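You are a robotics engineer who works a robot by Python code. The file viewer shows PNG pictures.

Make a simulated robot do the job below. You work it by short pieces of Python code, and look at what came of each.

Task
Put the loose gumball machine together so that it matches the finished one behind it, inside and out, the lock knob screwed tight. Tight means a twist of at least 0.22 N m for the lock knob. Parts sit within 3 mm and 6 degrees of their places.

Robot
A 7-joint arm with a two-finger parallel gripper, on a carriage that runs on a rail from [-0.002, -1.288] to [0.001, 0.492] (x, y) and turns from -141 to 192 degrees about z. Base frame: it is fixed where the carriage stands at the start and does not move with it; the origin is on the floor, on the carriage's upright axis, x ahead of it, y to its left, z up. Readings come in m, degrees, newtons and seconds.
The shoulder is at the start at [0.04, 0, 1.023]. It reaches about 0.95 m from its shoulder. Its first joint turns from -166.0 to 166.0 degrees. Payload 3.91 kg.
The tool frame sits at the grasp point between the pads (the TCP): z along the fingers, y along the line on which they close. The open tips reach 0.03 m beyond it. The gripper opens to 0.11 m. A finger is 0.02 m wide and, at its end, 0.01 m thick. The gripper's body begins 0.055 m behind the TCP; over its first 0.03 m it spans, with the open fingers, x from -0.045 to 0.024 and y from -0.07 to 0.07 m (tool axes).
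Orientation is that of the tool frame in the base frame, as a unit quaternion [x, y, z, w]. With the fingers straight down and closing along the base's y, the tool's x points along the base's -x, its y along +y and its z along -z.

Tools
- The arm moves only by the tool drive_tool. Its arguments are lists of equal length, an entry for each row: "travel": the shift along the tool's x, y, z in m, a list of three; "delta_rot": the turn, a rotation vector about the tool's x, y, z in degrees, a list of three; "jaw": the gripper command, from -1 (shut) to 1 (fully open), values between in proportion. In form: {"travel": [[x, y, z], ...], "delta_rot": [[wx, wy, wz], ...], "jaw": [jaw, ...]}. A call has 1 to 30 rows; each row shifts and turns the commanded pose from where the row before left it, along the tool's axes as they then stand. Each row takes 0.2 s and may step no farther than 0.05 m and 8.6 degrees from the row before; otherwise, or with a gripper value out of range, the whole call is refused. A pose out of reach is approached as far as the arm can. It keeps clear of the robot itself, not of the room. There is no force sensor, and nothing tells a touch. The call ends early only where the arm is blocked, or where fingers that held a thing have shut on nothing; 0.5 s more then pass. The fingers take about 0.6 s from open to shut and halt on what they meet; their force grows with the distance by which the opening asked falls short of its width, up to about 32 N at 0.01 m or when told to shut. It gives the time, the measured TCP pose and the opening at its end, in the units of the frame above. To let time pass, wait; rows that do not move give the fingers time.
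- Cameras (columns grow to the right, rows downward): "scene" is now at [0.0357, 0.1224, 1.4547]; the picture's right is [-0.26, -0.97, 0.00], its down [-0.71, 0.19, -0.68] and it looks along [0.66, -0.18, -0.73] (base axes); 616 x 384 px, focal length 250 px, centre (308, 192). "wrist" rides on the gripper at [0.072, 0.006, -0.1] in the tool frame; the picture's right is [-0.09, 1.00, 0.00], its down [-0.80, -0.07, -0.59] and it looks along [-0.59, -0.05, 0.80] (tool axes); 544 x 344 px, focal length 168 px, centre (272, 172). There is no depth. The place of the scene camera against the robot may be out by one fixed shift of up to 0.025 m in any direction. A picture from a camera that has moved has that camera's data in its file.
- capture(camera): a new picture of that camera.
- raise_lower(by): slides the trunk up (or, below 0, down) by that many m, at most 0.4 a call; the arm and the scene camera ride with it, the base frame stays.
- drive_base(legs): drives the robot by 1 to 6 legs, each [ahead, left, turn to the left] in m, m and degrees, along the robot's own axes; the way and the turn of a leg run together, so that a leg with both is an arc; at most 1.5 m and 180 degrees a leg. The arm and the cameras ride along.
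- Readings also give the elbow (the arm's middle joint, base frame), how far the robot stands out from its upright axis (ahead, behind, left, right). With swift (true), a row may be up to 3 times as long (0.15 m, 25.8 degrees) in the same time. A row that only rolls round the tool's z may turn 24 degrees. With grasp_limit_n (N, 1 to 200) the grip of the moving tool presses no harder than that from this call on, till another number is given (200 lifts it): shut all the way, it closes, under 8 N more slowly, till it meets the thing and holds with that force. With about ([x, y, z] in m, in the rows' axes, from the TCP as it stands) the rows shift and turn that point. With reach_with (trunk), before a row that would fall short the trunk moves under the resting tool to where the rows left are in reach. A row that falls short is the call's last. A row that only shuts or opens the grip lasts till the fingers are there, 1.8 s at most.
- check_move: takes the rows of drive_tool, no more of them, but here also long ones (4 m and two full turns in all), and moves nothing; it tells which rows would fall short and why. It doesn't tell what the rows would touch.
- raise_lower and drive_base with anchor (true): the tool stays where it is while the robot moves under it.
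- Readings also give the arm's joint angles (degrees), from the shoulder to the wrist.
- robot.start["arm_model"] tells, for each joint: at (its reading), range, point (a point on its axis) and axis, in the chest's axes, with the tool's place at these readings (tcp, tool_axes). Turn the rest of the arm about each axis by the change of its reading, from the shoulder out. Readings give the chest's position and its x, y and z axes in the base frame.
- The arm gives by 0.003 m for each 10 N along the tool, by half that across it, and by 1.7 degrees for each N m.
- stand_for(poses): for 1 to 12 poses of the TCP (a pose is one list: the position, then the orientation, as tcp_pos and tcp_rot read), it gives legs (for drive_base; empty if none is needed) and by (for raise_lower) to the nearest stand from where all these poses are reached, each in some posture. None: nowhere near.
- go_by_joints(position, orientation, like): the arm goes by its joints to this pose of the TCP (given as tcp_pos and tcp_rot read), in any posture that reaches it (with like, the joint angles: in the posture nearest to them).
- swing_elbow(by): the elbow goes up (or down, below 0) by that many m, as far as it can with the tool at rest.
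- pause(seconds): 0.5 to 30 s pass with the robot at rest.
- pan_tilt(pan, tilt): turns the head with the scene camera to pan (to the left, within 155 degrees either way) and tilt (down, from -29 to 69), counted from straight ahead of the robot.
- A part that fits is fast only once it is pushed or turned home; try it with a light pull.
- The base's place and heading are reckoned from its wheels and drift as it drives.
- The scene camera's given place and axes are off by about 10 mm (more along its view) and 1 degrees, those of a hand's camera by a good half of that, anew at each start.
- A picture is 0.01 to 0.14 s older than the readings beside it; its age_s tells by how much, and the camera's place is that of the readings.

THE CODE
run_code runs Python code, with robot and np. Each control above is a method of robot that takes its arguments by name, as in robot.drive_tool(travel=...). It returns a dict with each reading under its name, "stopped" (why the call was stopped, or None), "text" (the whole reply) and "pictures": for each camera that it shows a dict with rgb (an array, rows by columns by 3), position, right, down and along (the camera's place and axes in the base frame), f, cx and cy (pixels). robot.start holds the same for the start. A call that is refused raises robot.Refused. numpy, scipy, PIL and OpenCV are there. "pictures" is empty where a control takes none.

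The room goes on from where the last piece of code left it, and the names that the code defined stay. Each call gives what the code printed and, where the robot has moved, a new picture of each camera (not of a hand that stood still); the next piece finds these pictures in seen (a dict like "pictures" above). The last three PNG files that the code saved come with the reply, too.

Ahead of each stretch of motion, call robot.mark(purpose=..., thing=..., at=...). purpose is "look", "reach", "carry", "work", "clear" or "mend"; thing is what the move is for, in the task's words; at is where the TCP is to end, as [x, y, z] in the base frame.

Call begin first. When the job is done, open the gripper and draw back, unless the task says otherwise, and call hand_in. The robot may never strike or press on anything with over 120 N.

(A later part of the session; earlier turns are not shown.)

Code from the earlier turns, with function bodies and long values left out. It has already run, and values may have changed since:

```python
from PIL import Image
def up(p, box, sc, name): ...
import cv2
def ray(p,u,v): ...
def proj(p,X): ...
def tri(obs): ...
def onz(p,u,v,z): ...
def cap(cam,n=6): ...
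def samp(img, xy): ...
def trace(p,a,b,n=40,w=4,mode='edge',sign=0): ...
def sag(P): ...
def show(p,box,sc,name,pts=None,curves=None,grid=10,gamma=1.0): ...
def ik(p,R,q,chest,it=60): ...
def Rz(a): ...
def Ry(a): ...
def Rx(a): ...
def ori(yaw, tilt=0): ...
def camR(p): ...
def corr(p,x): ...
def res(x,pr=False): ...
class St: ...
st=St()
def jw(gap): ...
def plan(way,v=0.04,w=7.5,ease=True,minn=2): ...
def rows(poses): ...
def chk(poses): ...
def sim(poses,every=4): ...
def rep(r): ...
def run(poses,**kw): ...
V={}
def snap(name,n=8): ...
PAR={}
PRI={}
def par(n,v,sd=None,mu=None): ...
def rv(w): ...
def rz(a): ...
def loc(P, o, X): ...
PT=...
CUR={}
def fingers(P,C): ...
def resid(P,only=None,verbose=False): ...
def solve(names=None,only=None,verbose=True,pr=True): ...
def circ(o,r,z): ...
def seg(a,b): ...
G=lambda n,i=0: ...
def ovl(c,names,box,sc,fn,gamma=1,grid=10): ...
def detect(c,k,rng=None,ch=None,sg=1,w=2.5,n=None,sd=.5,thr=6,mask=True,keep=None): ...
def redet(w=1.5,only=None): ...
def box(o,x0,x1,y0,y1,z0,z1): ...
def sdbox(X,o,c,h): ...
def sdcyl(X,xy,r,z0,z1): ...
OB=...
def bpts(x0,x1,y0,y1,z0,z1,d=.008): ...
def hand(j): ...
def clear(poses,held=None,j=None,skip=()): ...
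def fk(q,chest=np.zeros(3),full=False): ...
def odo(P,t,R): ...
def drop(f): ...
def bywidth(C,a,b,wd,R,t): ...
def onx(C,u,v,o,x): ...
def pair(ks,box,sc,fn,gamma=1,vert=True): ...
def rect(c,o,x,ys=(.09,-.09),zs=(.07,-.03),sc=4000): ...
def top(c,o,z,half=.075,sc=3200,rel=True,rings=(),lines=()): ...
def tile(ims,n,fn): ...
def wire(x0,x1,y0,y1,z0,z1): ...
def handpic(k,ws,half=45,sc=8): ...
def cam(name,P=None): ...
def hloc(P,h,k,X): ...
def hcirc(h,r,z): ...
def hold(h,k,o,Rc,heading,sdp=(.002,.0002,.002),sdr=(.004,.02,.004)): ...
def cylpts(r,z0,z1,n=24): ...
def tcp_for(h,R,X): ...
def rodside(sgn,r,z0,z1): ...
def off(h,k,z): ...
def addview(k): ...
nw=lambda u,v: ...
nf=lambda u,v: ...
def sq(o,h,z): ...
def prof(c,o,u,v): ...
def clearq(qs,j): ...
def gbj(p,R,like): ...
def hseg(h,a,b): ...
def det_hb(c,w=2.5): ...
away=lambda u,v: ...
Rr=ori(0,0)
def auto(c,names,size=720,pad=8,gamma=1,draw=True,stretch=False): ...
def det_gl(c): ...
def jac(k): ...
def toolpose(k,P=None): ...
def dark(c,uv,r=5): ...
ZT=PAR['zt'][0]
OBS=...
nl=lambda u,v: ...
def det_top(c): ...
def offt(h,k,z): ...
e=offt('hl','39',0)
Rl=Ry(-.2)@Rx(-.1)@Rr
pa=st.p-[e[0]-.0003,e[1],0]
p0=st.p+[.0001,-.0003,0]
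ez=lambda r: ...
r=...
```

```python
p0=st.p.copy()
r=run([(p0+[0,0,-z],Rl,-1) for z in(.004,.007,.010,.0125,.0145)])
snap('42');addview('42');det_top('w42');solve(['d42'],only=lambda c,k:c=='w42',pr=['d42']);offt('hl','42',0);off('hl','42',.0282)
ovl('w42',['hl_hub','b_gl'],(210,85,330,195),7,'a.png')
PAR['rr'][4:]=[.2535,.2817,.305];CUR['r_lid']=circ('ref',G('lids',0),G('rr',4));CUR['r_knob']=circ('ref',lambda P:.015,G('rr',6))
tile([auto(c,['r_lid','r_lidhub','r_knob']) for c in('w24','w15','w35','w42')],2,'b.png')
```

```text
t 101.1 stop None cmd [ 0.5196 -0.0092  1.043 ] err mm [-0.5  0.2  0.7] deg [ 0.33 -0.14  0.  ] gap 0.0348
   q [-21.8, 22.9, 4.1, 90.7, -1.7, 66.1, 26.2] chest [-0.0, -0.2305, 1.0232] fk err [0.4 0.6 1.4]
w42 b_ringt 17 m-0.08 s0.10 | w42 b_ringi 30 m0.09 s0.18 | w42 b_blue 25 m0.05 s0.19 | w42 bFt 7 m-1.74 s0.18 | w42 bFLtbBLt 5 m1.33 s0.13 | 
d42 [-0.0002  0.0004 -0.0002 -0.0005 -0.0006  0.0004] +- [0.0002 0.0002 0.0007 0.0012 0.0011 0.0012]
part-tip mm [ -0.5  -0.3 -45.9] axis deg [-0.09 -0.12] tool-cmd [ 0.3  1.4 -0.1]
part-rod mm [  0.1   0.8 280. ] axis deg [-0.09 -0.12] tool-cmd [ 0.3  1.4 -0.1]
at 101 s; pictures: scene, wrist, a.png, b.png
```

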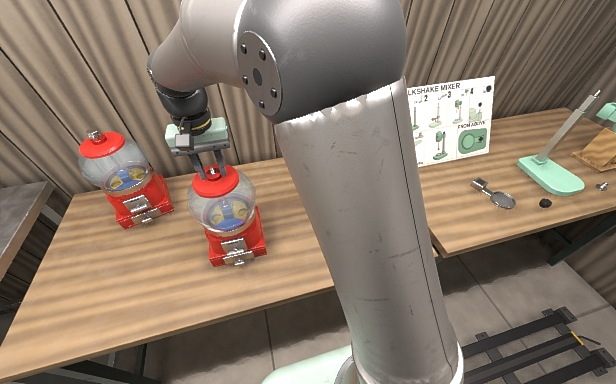

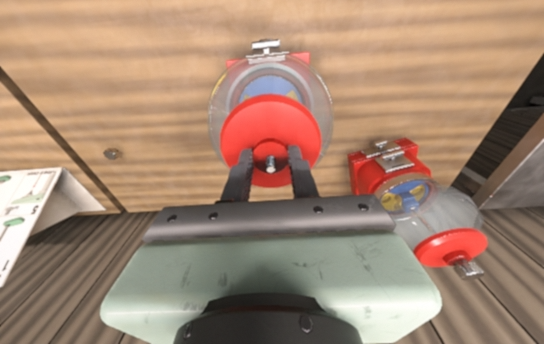

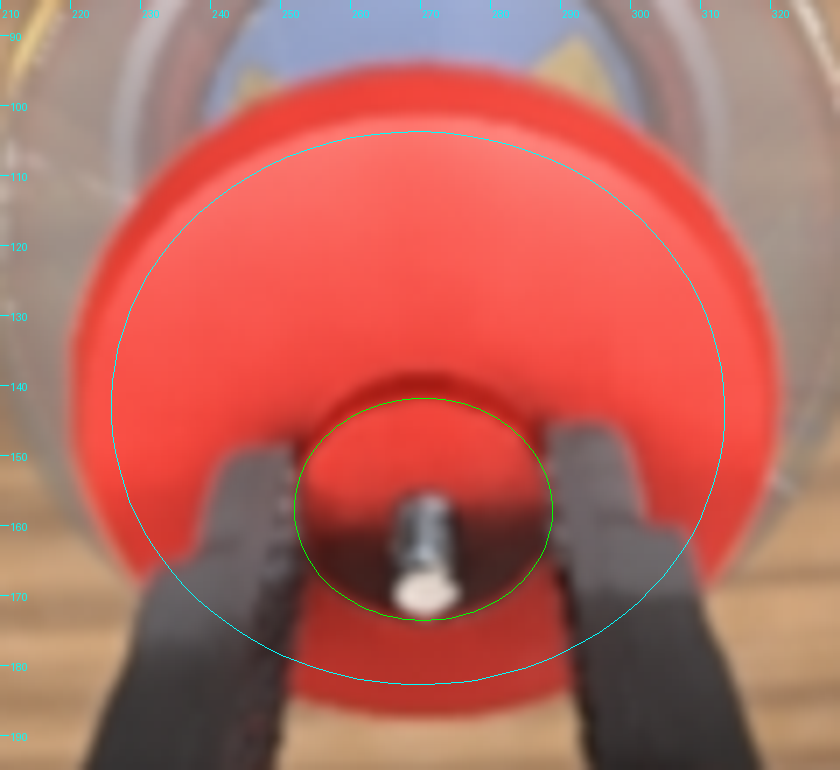

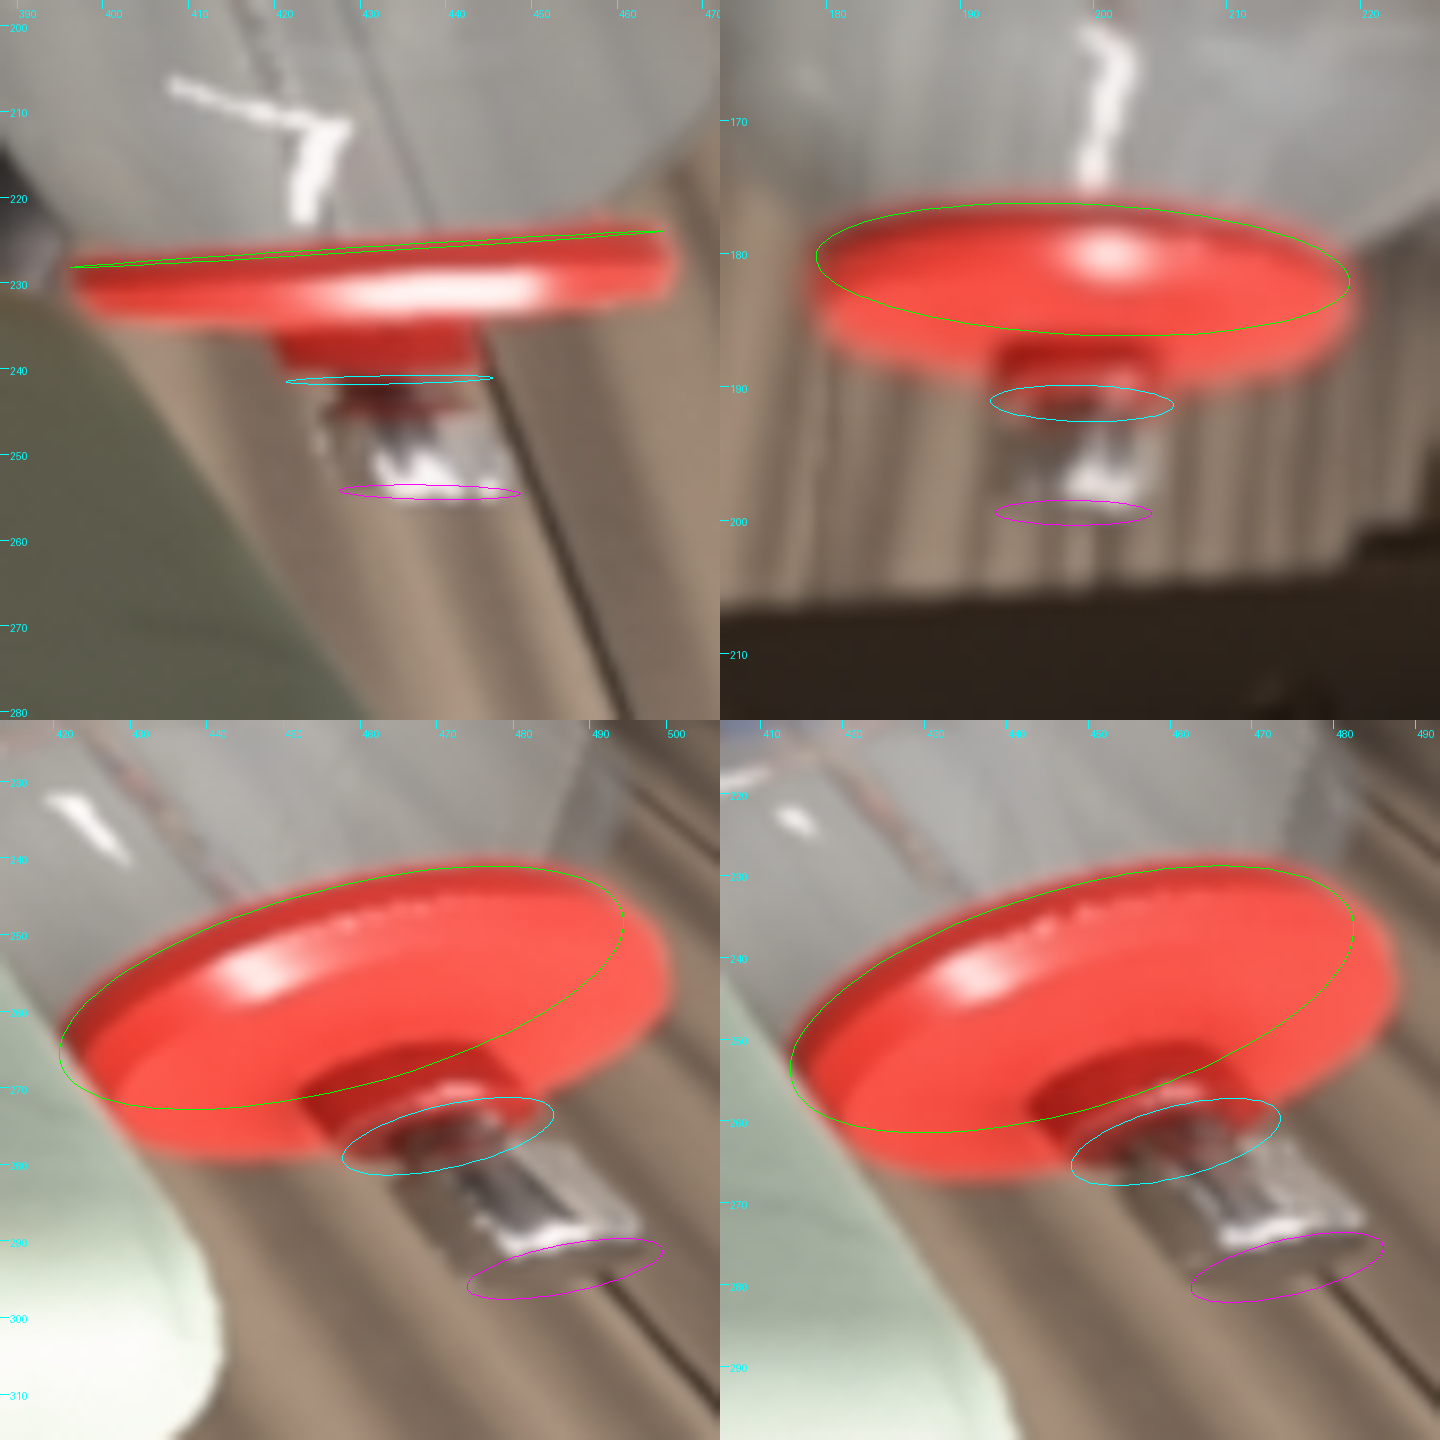

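```python
X=tri([(cam('w31'),118.5,79.5),(cam('w32'),102,81),(cam('s37'),359.5,183),(cam('w30'),90,186)]);print(X)
par('knob',[X[0][0],X[0][1],0]);par('kns',[.015,.0245])
CUR.update(kn_t=circ('knob',G('kns',0),G('kns',1)),kn_b=circ('knob',lambda P:.011,lambda P:0))
tile([auto(c,['kn_t','kn_b'],size=480,pad=5) for c in('w32','w25','w10')]+[top(c,'knob',.0245,half=.03,sc=8000,rel=False,rings=[.015]) for c in('w32','w31','w30')],3,'a.png')
```

```text
(array([ 0.6252, -0.4609,  0.7596]), [array([0.5, 0.1]), array([ 1.7, -0. ]), array([0.2, 0.8]), array([-1.4,  1.8])])
at 101 s; pictures: a.png
```

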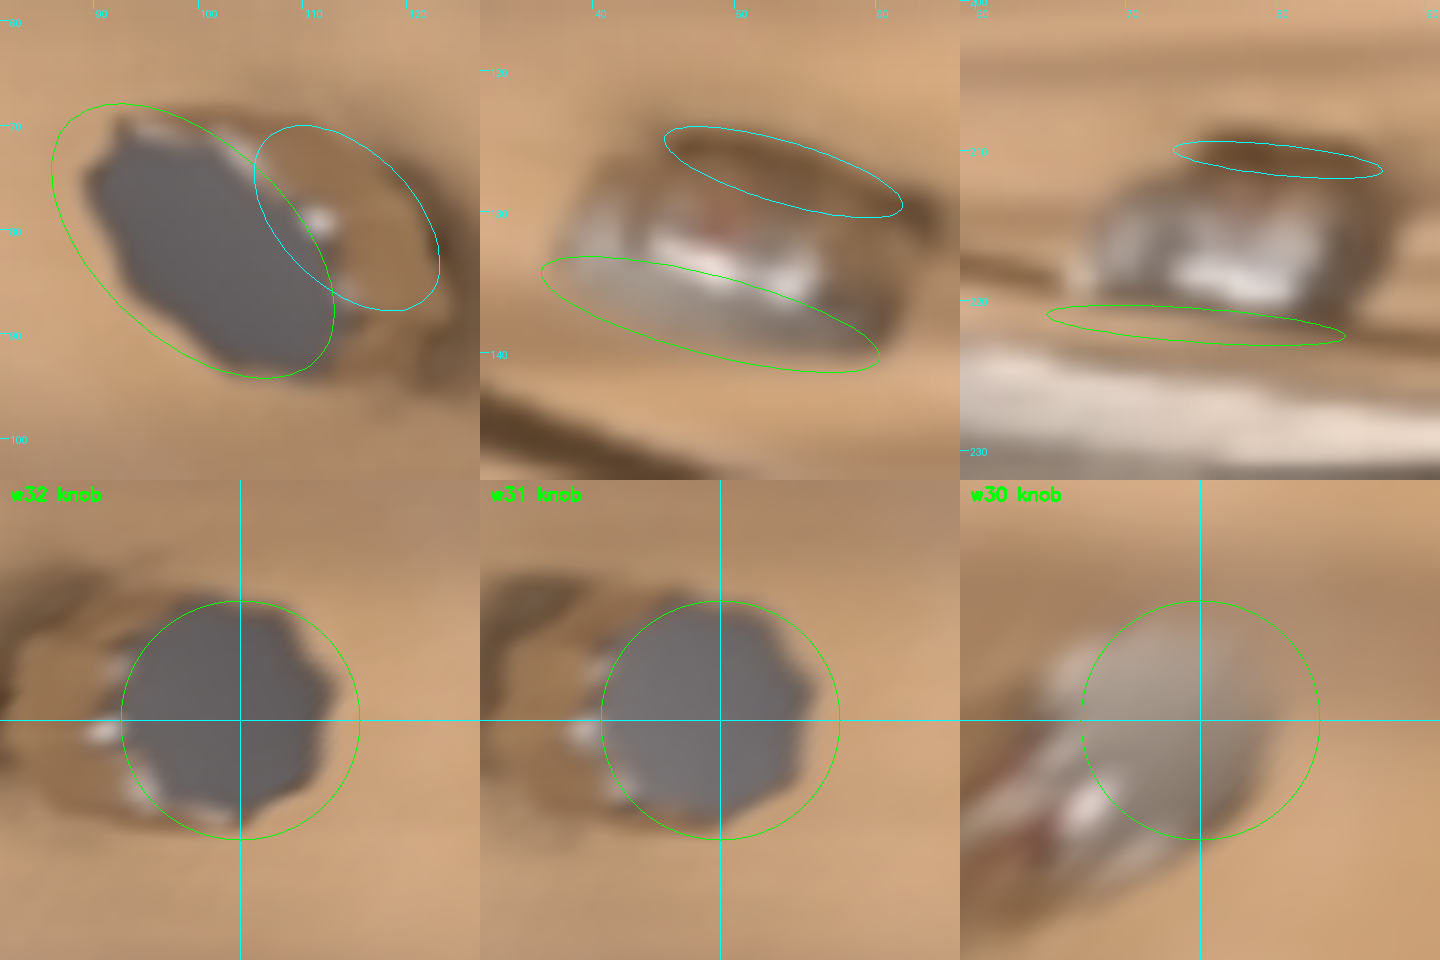

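```python
p0=st.p.copy()
robot.mark(purpose='work',thing='red lid',at=(p0+[0,0,-.0025]).tolist())
r=run([(p0+[0,0,-.0025],Rl,-1)]);seated=ez(r)>.0025;print(seated)
OB['lid']=lambda X:np.minimum(sdcyl(X,PAR['base'],.054,.2515,.269),sdcyl(X,PAR['base'],.018,.26,.280))
PAR['knob'][:]=[.626,-.4595,0];PAR['kns'][:]=[.0145,.023]
Rk=ori(121.5,0);pk=loc(PAR,'knob',[0,0,.006+.03])[0];J=jw(.055)
ps=[(p0,Rl,-1),(p0,Rl,J)]
sv=(st.p,st.R,st.jaw);st.p,st.R,st.jaw=ps[-1]
ps+=plan([(p0+[0,-.002,.034],ori(3,0),J),((.535,-.06,1.09),ori(18,0),J),((.612,-.40,.89),ori(105,0),J),(pk+[0,0,.035],Rk,J)],v=.045)
st.p,st.R,st.jaw=sv
clear(ps[1:]);sim(ps);c=chk(ps+[(pk,Rk,J)]);print(c)
if 'every' in c and seated:
    robot.mark(purpose='clear',thing='red lid',at=p0.tolist());r=run(ps[:2]);snap('43');addview('43')
    robot.mark(purpose='reach',thing='lock knob',at=pk.tolist());r=run(ps[2:])
    snap('44');addview('44');tile([auto('w44',['kn_t','kn_b'],size=720,pad=22),top('w44','knob',.023,half=.03,sc=12000,rel=False,rings=[.0145])],2,'a.png')
```

```text
t 101.5 stop None cmd [ 0.5196 -0.0092  1.0405] err mm [-0.5  0.2  3.2] deg [ 0.33 -0.14 -0.11] gap 0.0348
   q [-21.9, 23.0, 4.0, 90.7, -1.8, 66.0, 26.3] chest [-0.0002, -0.2305, 1.0233] fk err [0.6 0.5 3.1]
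True
20 rows; {'rod/hand': (19, 3), 'globe/hand': (11, 0), 'lid/hand': (3, 0)}
0 [ 0.52  -0.009  1.043] [-22.  23.   4.  91.  -2.  66.  26.] e0.000 elb [ 0.21 -0.16  1.36] wr [ 0.52 -0.01  1.25]
4 [ 0.529 -0.041  1.089] [-17.  21.   6.  87.  -2.  73.   9.] e0.000 elb [ 0.2  -0.18  1.37] wr [ 0.53 -0.04  1.29]
8 [ 0.557 -0.148  1.069] [ -4.  21.   7.  89.  -3.  70. -30.] e0.000 elb [ 0.21 -0.21  1.36] wr [ 0.56 -0.15  1.27]
12 [ 0.582 -0.262  1.003] [ 10.  28.   9.  91.  -5.  62. -70.] e0.000 elb [ 0.25 -0.26  1.34] wr [ 0.58 -0.26  1.21]
16 [ 0.606 -0.375  0.912] [  23.   40.   13.   86.  -10.   55. -106.] e0.000 elb [ 0.29 -0.33  1.29] wr [ 0.61 -0.38  1.12]
20 [ 0.626 -0.46   0.812] [  31.   55.   16.   76.  -17.   51. -132.] e0.000 elb [ 0.33 -0.39  1.21] wr [ 0.63 -0.46  1.02]
every row is in reach
t 102.2 stop None cmd [ 0.5196 -0.0092  1.043 ] err mm [ 1.5  1.2 -1. ] deg [-0.24  0.09 -0.11] gap 0.0546
   q [-22.1, 23.2, 3.9, 90.6, -2.2, 66.1, 26.7] chest [0.0001, -0.2304, 1.023] fk err [ 1.3  0.5 -0.9]
t 106.5 stop None cmd [ 0.626  -0.4595  0.8122] err mm [2.  0.1 0.6] deg [0.11 0.2  0.09] gap 0.0546
   q [31.3, 55.1, 17.0, 75.5, -17.4, 52.1, -132.1] chest [0.0001, -0.2303, 1.0232] fk err [1.9 0.2 0.3]
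at 106 s; pictures: scene, wrist, a.png
```

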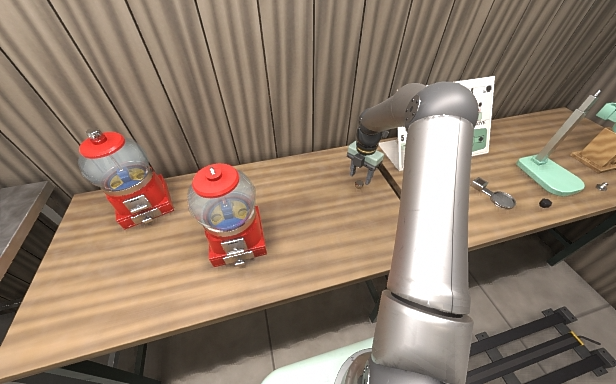

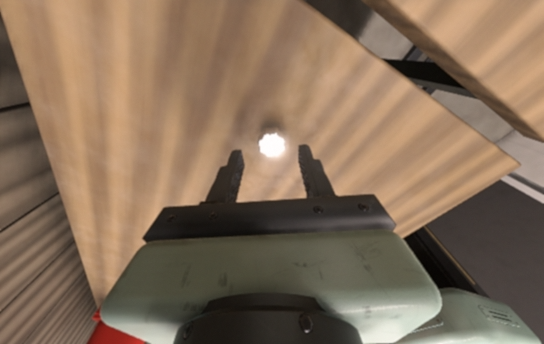

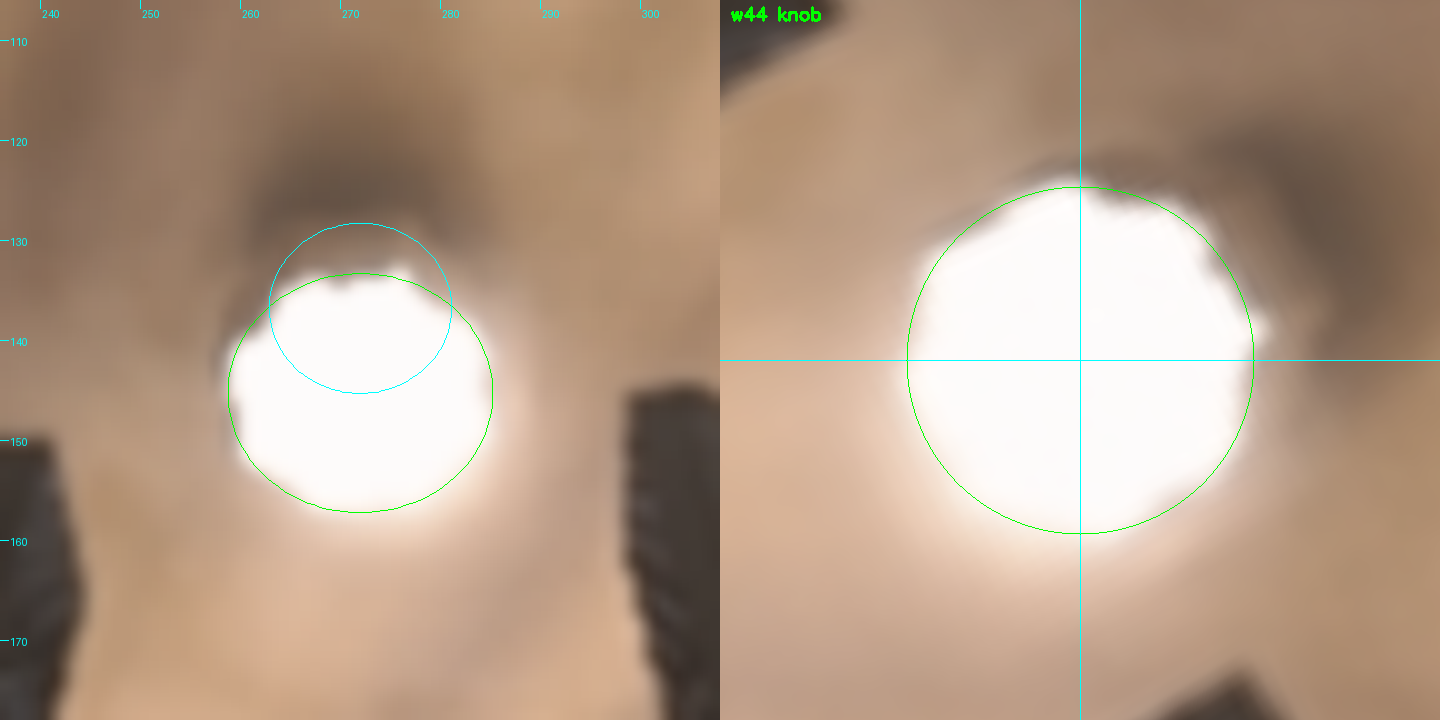

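```python
print(st.p,st.jaw,ZT,PAR['knob'])
d=loc(PAR,'knob',[0,0,.036])[0]-toolpose('44')[0]
print(d)
print(st.last.keys())
```

```text
[ 0.626  -0.4595  0.8122] 0.0 0.7412047355676122 [ 0.626  -0.4595  0.    ]
[-0.0009 -0.0016 -0.0347]
dict_keys(['stopped', 'text', 't', 'tcp_pos', 'tcp_rot', 'finger_gap', 'joint angles', 'elbow', "joints allow a turn about the tool's z of", 'trunk travel left (down, up)', 'robot x, y, heading', 'stands out', 'chest position', 'chest axes', 'head pan, tilt', 'pictures'])
at 106 s; pictures: none, as the robot has not moved
```

```python
print(st.last['text'])
Image.fromarray(V['44']['w']['rgb']).resize((1088,688),Image.BICUBIC).save('/tmp/a.png')
Image.fromarray(V['44']['s']['rgb']).resize((1232,768),Image.BICUBIC).save('/tmp/b.png')
```

```text
t: 106.5
tcp_pos: [0.628, -0.4594, 0.8128]
tcp_rot: [0.873, -0.488, -0.002, 0.0]
finger_gap: 0.0546
joint angles: [31.3, 55.1, 17.0, 75.5, -17.4, 52.1, -132.1]
elbow: [0.3292, -0.3952, 1.2098]
joints allow a turn about the tool's z of: [350.0, -60.0]
trunk travel left (down, up): [-0.468, 0.122]
robot x, y, heading: [0.0043, -0.2321, 0.2]
stands out: [0.688, 0.209, 0.933, 1.267]
chest position: [0.0001, -0.2303, 1.0232]
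chest axes: [[1.0, -0.0016, 0.0001], [0.0016, 1.0, -0.0001], [-0.0001, 0.0001, 1.0]]
head pan, tilt: [-15.0, 47.1]
at 106 s; pictures: a.png, b.png
```

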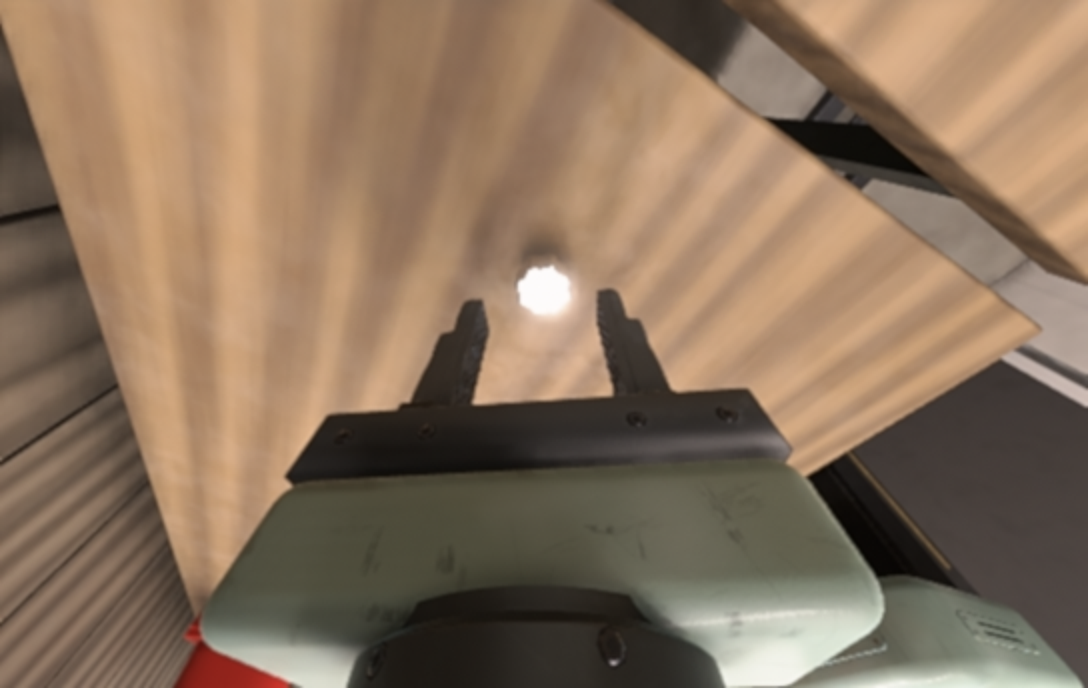

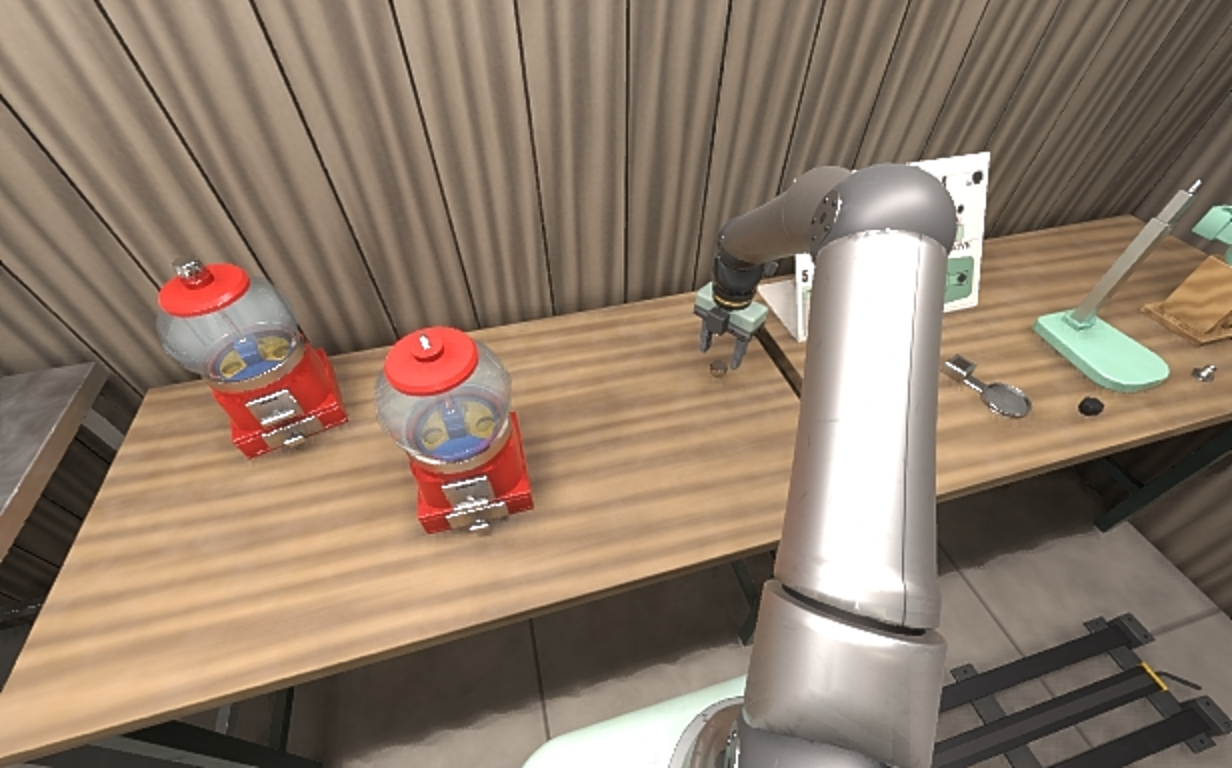

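```python
ims=[top('w44','knob',.0238,half=.025,sc=14000,rel=False,rings=(.0145,)),top('w44','knob',.0,half=.025,sc=14000,rel=False,rings=(.011,))]
tile(ims,2,'/tmp/a.png')
print([k for k in V])
print(toolpose('44'), PAR['toff'],PAR['d44'])
```

```text
['0', '1', '2', '3', '4', '5', '6', '7', '8', '9', '10', '11', '12', '13', '14', '15', '16', '17', '18', '19', '20', '21', '22', '23', '24', '25', '26', '27', '28', '29', '30', '31', '32', '33', '34', '35', '36', '37', '38', '39', '40', '41', '42', '43', '44']
(array([ 0.6269, -0.4579,  0.8119]), array([[ 0.5233, -0.8521, -0.0038],
       [-0.8521, -0.5233,  0.0053],
       [-0.0065,  0.0004, -1.    ]])) [-0.0006 -0.0003 -0.0002] [0. 0. 0. 0. 0. 0.]
at 106 s; pictures: a.png
```

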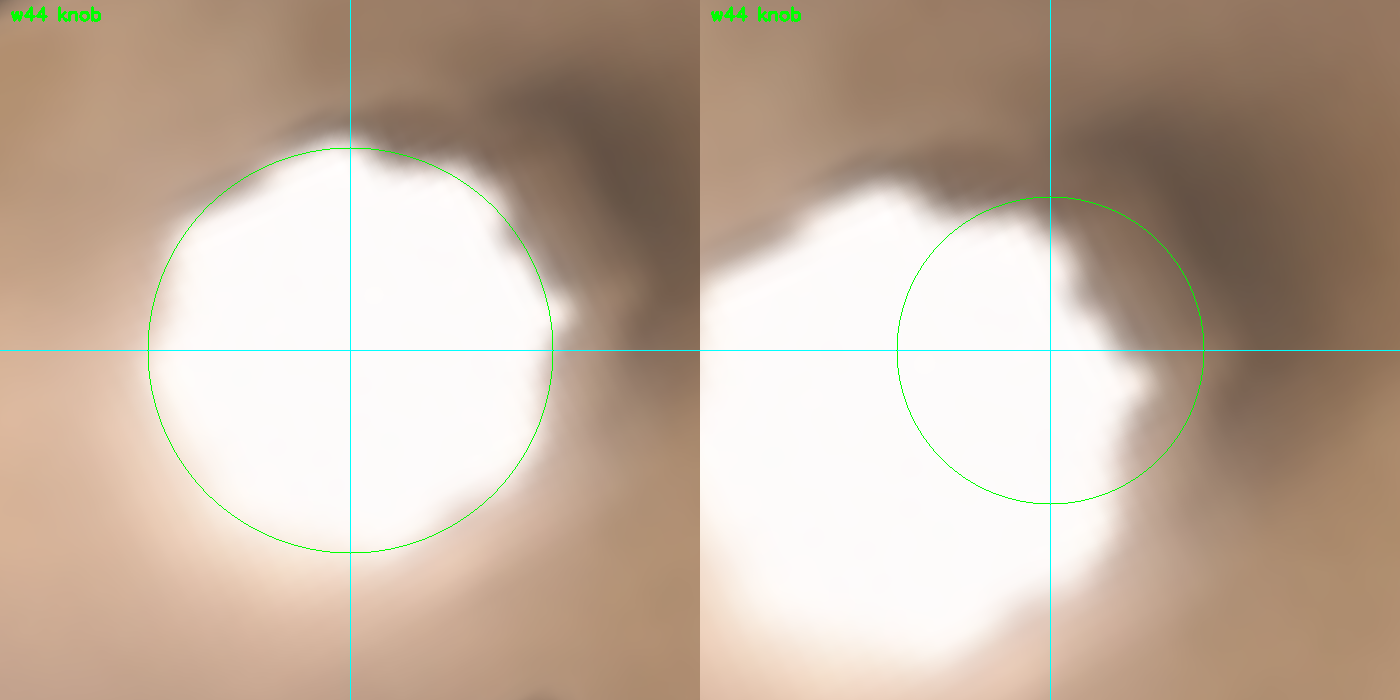

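```python
d=loc(PAR,'knob',[0,0,.036])[0]-toolpose('44')[0]
pk=st.p+d
robot.mark(purpose='reach',thing='lock knob',at=pk.tolist())
ps=plan([(pk,Rk,jw(.045))],v=.015)+[(pk,Rk,-1)]
r=run(ps,grasp_limit_n=20)
snap('45');addview('45')
print(r['finger_gap'],toolpose('45')[0]-loc(PAR,'knob',[0,0,0])[0])
show(cam('w45'),(222,130,322,230),8,'/tmp/a.png')
ims=[top('w45','knob',.0238,half=.025,sc=14000,rel=False,rings=(.0145,)),top('w45','knob',.0,half=.025,sc=14000,rel=False,rings=(.011,))]
tile(ims,2,'/tmp/b.png')
```

```text
t 108.4 stop None cmd [ 0.6251 -0.4611  0.7775] err mm [ 0.5 -0.1 -1.8] deg [ 0.09 -0.31  0.09] gap 0.029
   q [31.1, 58.1, 16.3, 75.9, -18.3, 48.4, -131.6] chest [0.0002, -0.2304, 1.0231] fk err [ 0.9  0.7 -0.7]
0.029 [-0.0003  0.0004  0.0356]
at 108 s; pictures: scene, wrist, a.png, b.png
```

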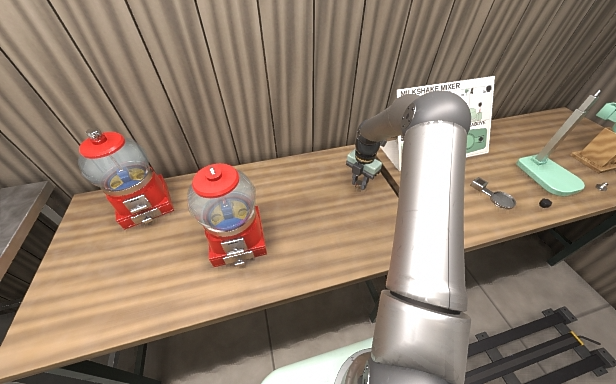

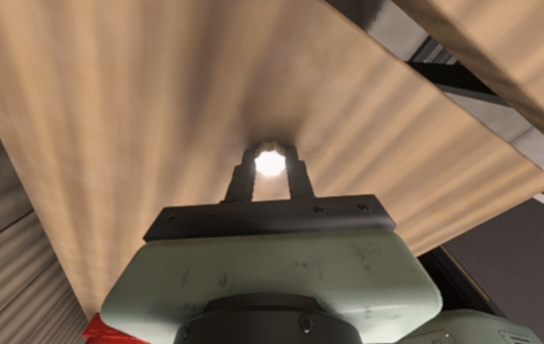

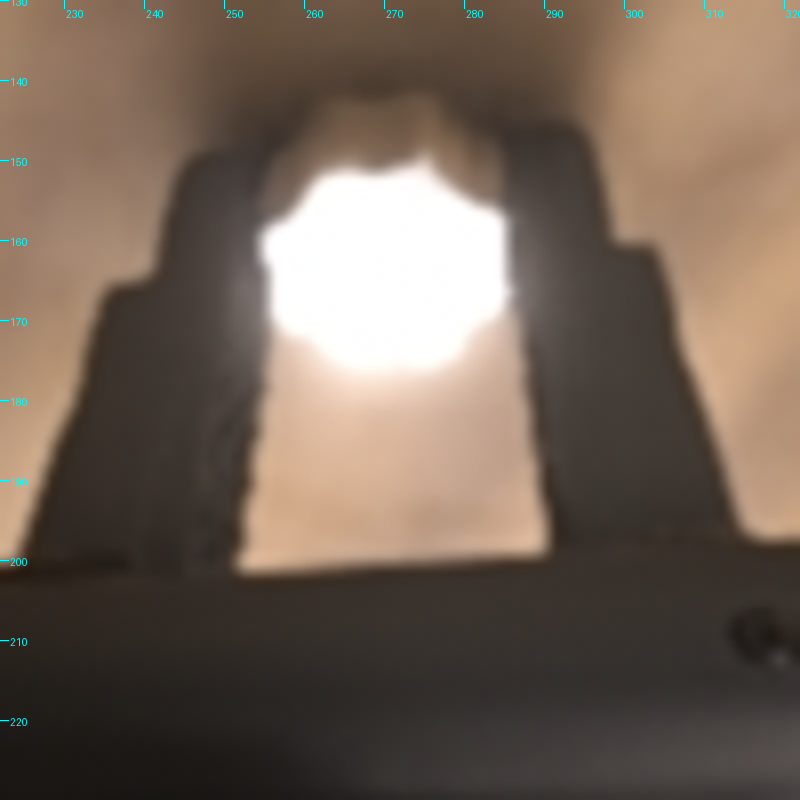

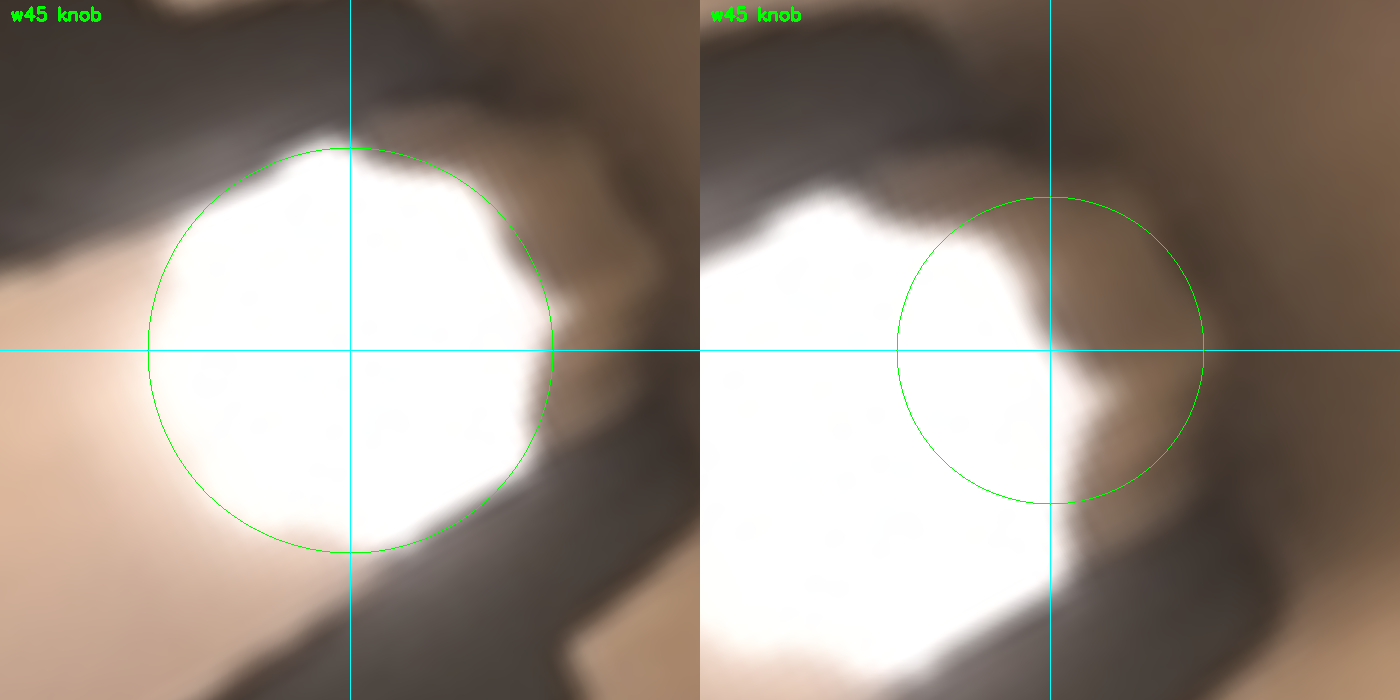

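```python
hold('hk','45','knob',Rk,0)
tip=PT['tip'](PAR)[0];print(tip)
H0=190
R0=ori(H0,0)
pa=tcp_for('hk',R0,tip+[0,0,.036]);print(pa)
way=[(pk+[-.002,.004,.04],ori(123,0),-1),((.585,-.30,1.02),ori(150,0),-1),((.54,-.11,1.115),ori(176,0),-1),(pa,R0,-1)]
ps=plan(way,v=.045)
sim(ps,2)
th=np.linspace(0,6.28,16);held=np.vstack([np.stack([.015*np.cos(th),.015*np.sin(th),np.full(16,z)],1) for z in(.012,.036)])
clear(ps,held,jw(.029))
print(chk(ps))
```

```text
held at [ 0.0001 -0.0006 -0.0356]
[ 0.5201 -0.0074  1.0389]
[ 0.52   -0.0075  1.1105]
0 [ 0.624 -0.46   0.795] [  31.   56.   17.   77.  -18.   50. -132.] e0.000 elb [ 0.33 -0.4   1.2 ] wr [ 0.62 -0.46  1.  ]
2 [ 0.618 -0.44   0.868] [  32.   48.   20.   80.  -18.   55. -137.] e0.000 elb [ 0.31 -0.38  1.25] wr [ 0.62 -0.44  1.07]
4 [ 0.605 -0.389  0.94 ] [  31.   40.   24.   84.  -17.   60. -141.] e0.000 elb [ 0.28 -0.36  1.29] wr [ 0.61 -0.39  1.14]
6 [ 0.591 -0.324  1.001] [  29.   32.   28.   87.  -16.   65. -144.] e0.000 elb [ 0.25 -0.33  1.33] wr [ 0.59 -0.32  1.21]
8 [ 0.575 -0.258  1.052] [  27.   27.   33.   88.  -15.   70. -148.] e0.000 elb [ 0.23 -0.3   1.35] wr [ 0.57 -0.26  1.26]
10 [ 0.556 -0.182  1.097] [  22.   23.   37.   87.  -14.   75. -150.] e0.000 elb [ 0.21 -0.28  1.36] wr [ 0.56 -0.18  1.3 ]
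12 [ 0.538 -0.102  1.115] [  16.   23.   41.   86.  -15.   77. -151.] e0.000 elb [ 0.21 -0.25  1.36] wr [ 0.54 -0.1   1.32]
14 [ 0.523 -0.025  1.112] [   8.   25.   44.   84.  -18.   78. -151.] e0.000 elb [ 0.23 -0.23  1.36] wr [ 0.52 -0.02  1.32]
15 [ 0.52  -0.008  1.111] [   6.   26.   45.   83.  -19.   78. -151.] e0.000 elb [ 0.23 -0.23  1.35] wr [ 0.52 -0.01  1.32]
16 rows; {'table/hand': (24, 0), 'table/held': (18, 0), 'rod/held': (37, 15)}
every row is in reach
at 108 s; pictures: scene, wrist
```

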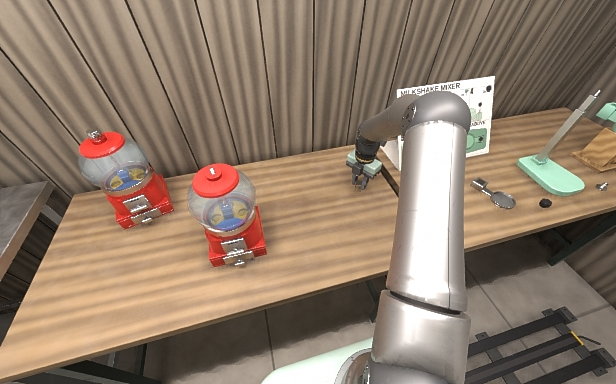

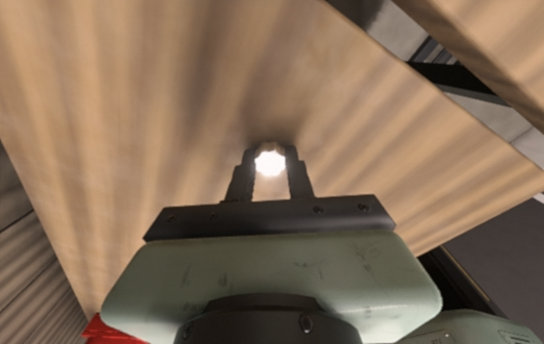

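```python
robot.mark(purpose='carry',thing='lock knob',at=[float(pa[0]),float(pa[1]),1.072])
r=run(ps)
snap('46');addview('46')
print(r["joints allow a turn about the tool's z of"],ez(r))
offt('hk','46',0)
C=cam('w46');show(C,(222,100,322,200),8,'/tmp/a.png',pts=proj(C,PT['tip'](PAR)))
C=cam('s46');uv=proj(C,PT['tip'](PAR))[0].astype(int);show(C,(uv[0]-40,uv[1]-50,uv[0]+40,uv[1]+30),10,'/tmp/b.png',pts=proj(C,np.vstack([PT['tip'](PAR),hloc(PAR,'hk','46',[0,0,0])])))
```

```text
t 112.0 stop None cmd [ 0.52   -0.0075  1.1105] err mm [ 1.8  1.4 -1.3] deg [ 0.01 -0.11  0.1 ] gap 0.029
   q [6.1, 26.6, 45.0, 82.6, -18.8, 78.4, -150.6] chest [0.0001, -0.2304, 1.0231] fk err [ 1.7  2.5 -1.2]
[340.0, -50.0] -0.0012545245456752063
part-tip mm [ 1.2  3.1 35.1] axis deg [0.04 0.01] tool-cmd [ 1.3  3.1 -0.9]
at 112 s; pictures: scene, wrist, a.png, b.png
```

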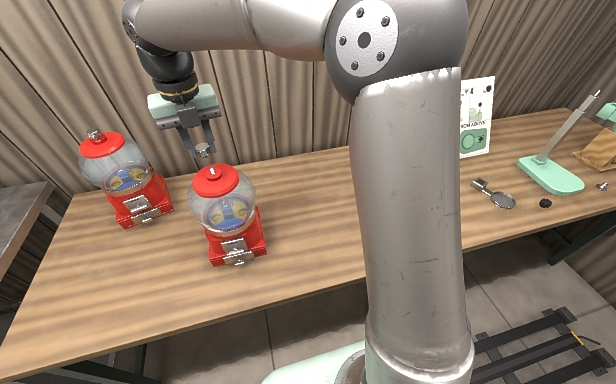

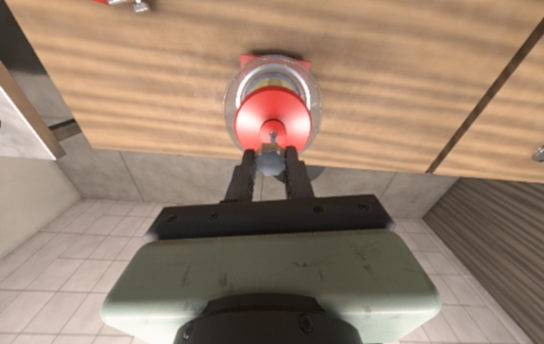

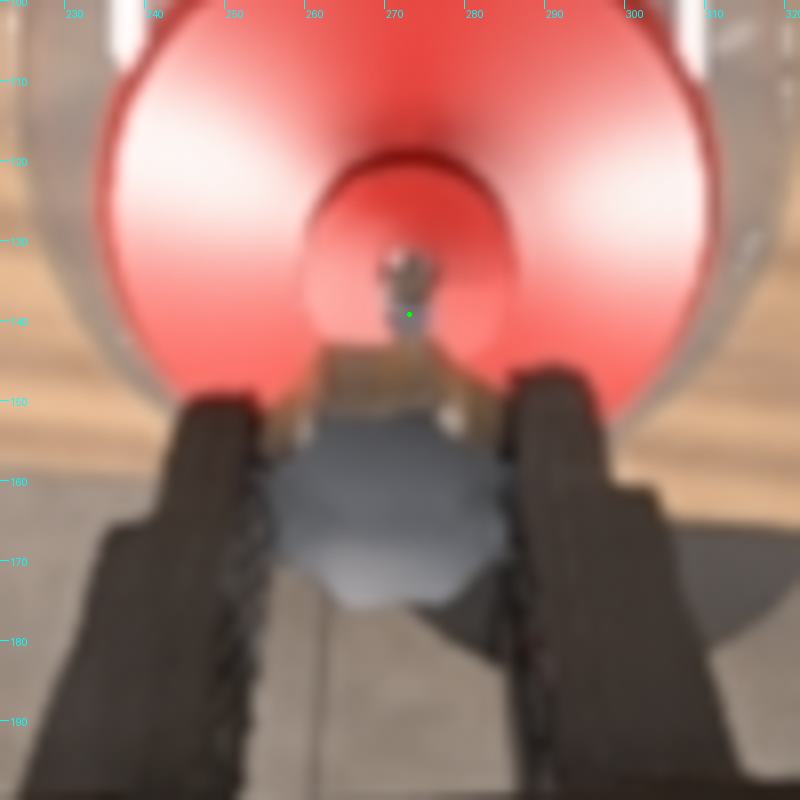

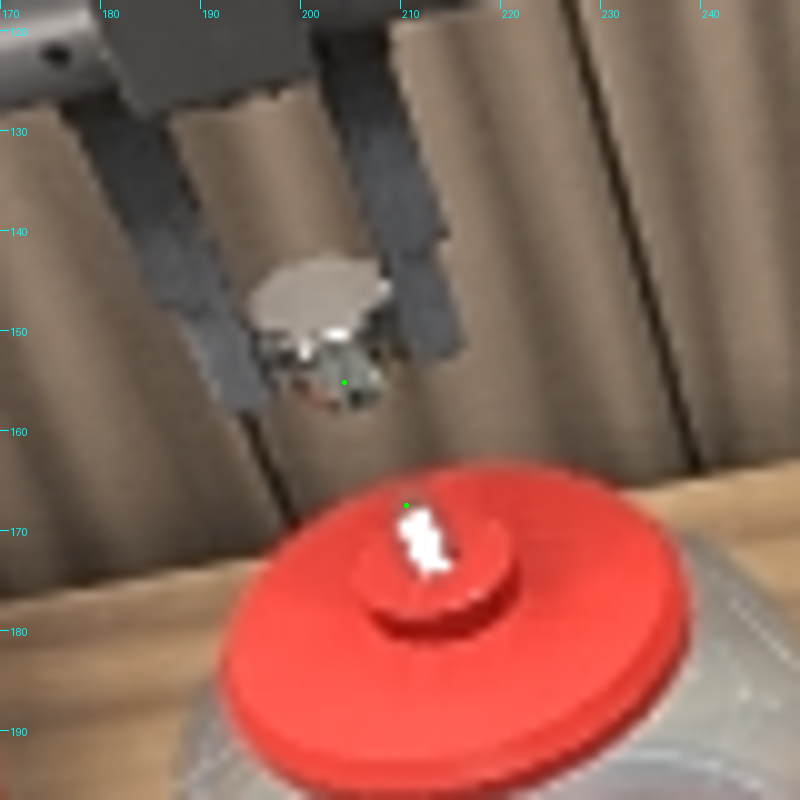

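```python
print([k for k in CUR]);print([k for k in PAR if not(k[0]=='d' and k[1:] in V)])
ims=[top('w46','base',.280,half=.025,sc=14000,rel=False,rings=(.0165,.0045)),top('w46','base',.2977,half=.025,sc=14000,rel=False,rings=(.003,))]
tile(ims,2,'/tmp/a.png')
def toph(k,h,z,half=.025,sc=14000,rings=()):
    X,Y=np.meshgrid(np.arange(half,-half,-1/sc),np.arange(half,-half,-1/sc),indexing='ij')
    t,R=toolpose(k)
    Q=np.stack([X.ravel(),-Y.ravel(),np.full(X.size,z)],1)@R.T+t
    uv=proj(cam('w'+k),Q).reshape(*Y.shape,2).astype(np.float32)-.5
    im=cv2.remap(V[k]['w']['rgb'],uv[...,0],uv[...,1],cv2.INTER_CUBIC);n=int(half*sc)
    im=(255*(im/255.)**.7).astype(np.uint8)
    cv2.line(im,(n,0),(n,2*n),(0,255,255),1);cv2.line(im,(0,n),(2*n,n),(0,255,255),1)
    for r_ in rings:cv2.circle(im,(n,n),int(r_*sc),(0,255,0),1)
    cv2.putText(im,k,(10,20),0,.6,(0,255,0),2);return im
tile([toph('45','hk',.0118,rings=(.015,)),toph('46','hk',.0118,rings=(.015,))],2,'/tmp/b.png')
print([o for o in OBS if o[1]=='tip'][-8:])
```

```text
['neck_i', 'neck_o', 'collar', 'body', 'floor', 'wh_o', 'wh_h', 'lid_o', 'lid_b', 'lid_hub', 'lid_h', 'bl_o', 'bl_i', 'tfront', 'tback', 'tright', 'bFLbbFRb', 'bFLbbBLb', 'bFLtbFRt', 'bFLtbBLt', 'bBLtbBRt', 'bFRtbBRt', 'wh_b', 'wh_hub', 'bFRv', 'bFLv', 'slotL', 'slotR', 'slotT', 'bFRbbBRb', 'hw_o', 'hw_b', 'hw_h', 'hw_hub', 'rodL', 'rodR', 'collar2', 'bl_top', 'bl_hole', 'bl_bot', 'gl_top', 'secL', 'secR', 'hb_o', 'hb_hole', 'hb_top', 'hb_L', 'hb_R', 'rF', 'rFLv', 'rR', 'r_ringb', 'r_ringt', 'r_hub', 'r_lid', 'r_lidhub', 'r_knob', 'rg_ot', 'rg_it', 'rg_ob', 'rg_ib', 'hr_ot', 'hr_it', 'hr_ob', 'hr_ib', 'hr_ot2', 'bFt', 'gl_nb', 'gl_foot', 'gl_ft', 'gl_mid', 'b_ringb', 'b_ringt', 'gl_ti', 'gl_fi', 'hg_top', 'hg_ti', 'hg_fi', 'hg_mid', 'hg_fo', 'b_ringi',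 'b_blue', 'hl_h', 'hl_hub', 'hl_e', 'lid_e', 'hl_b', 'rod_top', 'b_gl', 'hl_hub2', 'kn_t', 'kn_b']
['XW', 'XS', 'zt', 'base', 'ref', 'pl', 'dr', 'drs', 'wheel', 'whs', 'lid', 'lids', 'blue', 'bls', 'rod', 'tab', 'tabs', 'fing', 'neck', 'collar', 'body', 'floor', 'lidh', 'whh', 'bli', 'od', 'slot', 'hw', 'rodr', 'blh', 'globe', 'gls', 'sec', 'hb', 'toff', 'rr', 'ring', 'rgs', 'hr', 'rgi', 'gli', 'hg', 'dq', 'hl', 'lide', 'tip', 'knob', 'kns', 'hk']
[('w34', 'tip', (270.3, 169.1), 0.3), ('w35', 'tip', (271.6, 185.7), 0.4), ('w36', 'tip', (270.7, 184.3), 0.3), ('w39', 'tip', (213.3, 147.2), 0.3)]
at 112 s; pictures: a.png, b.png
```

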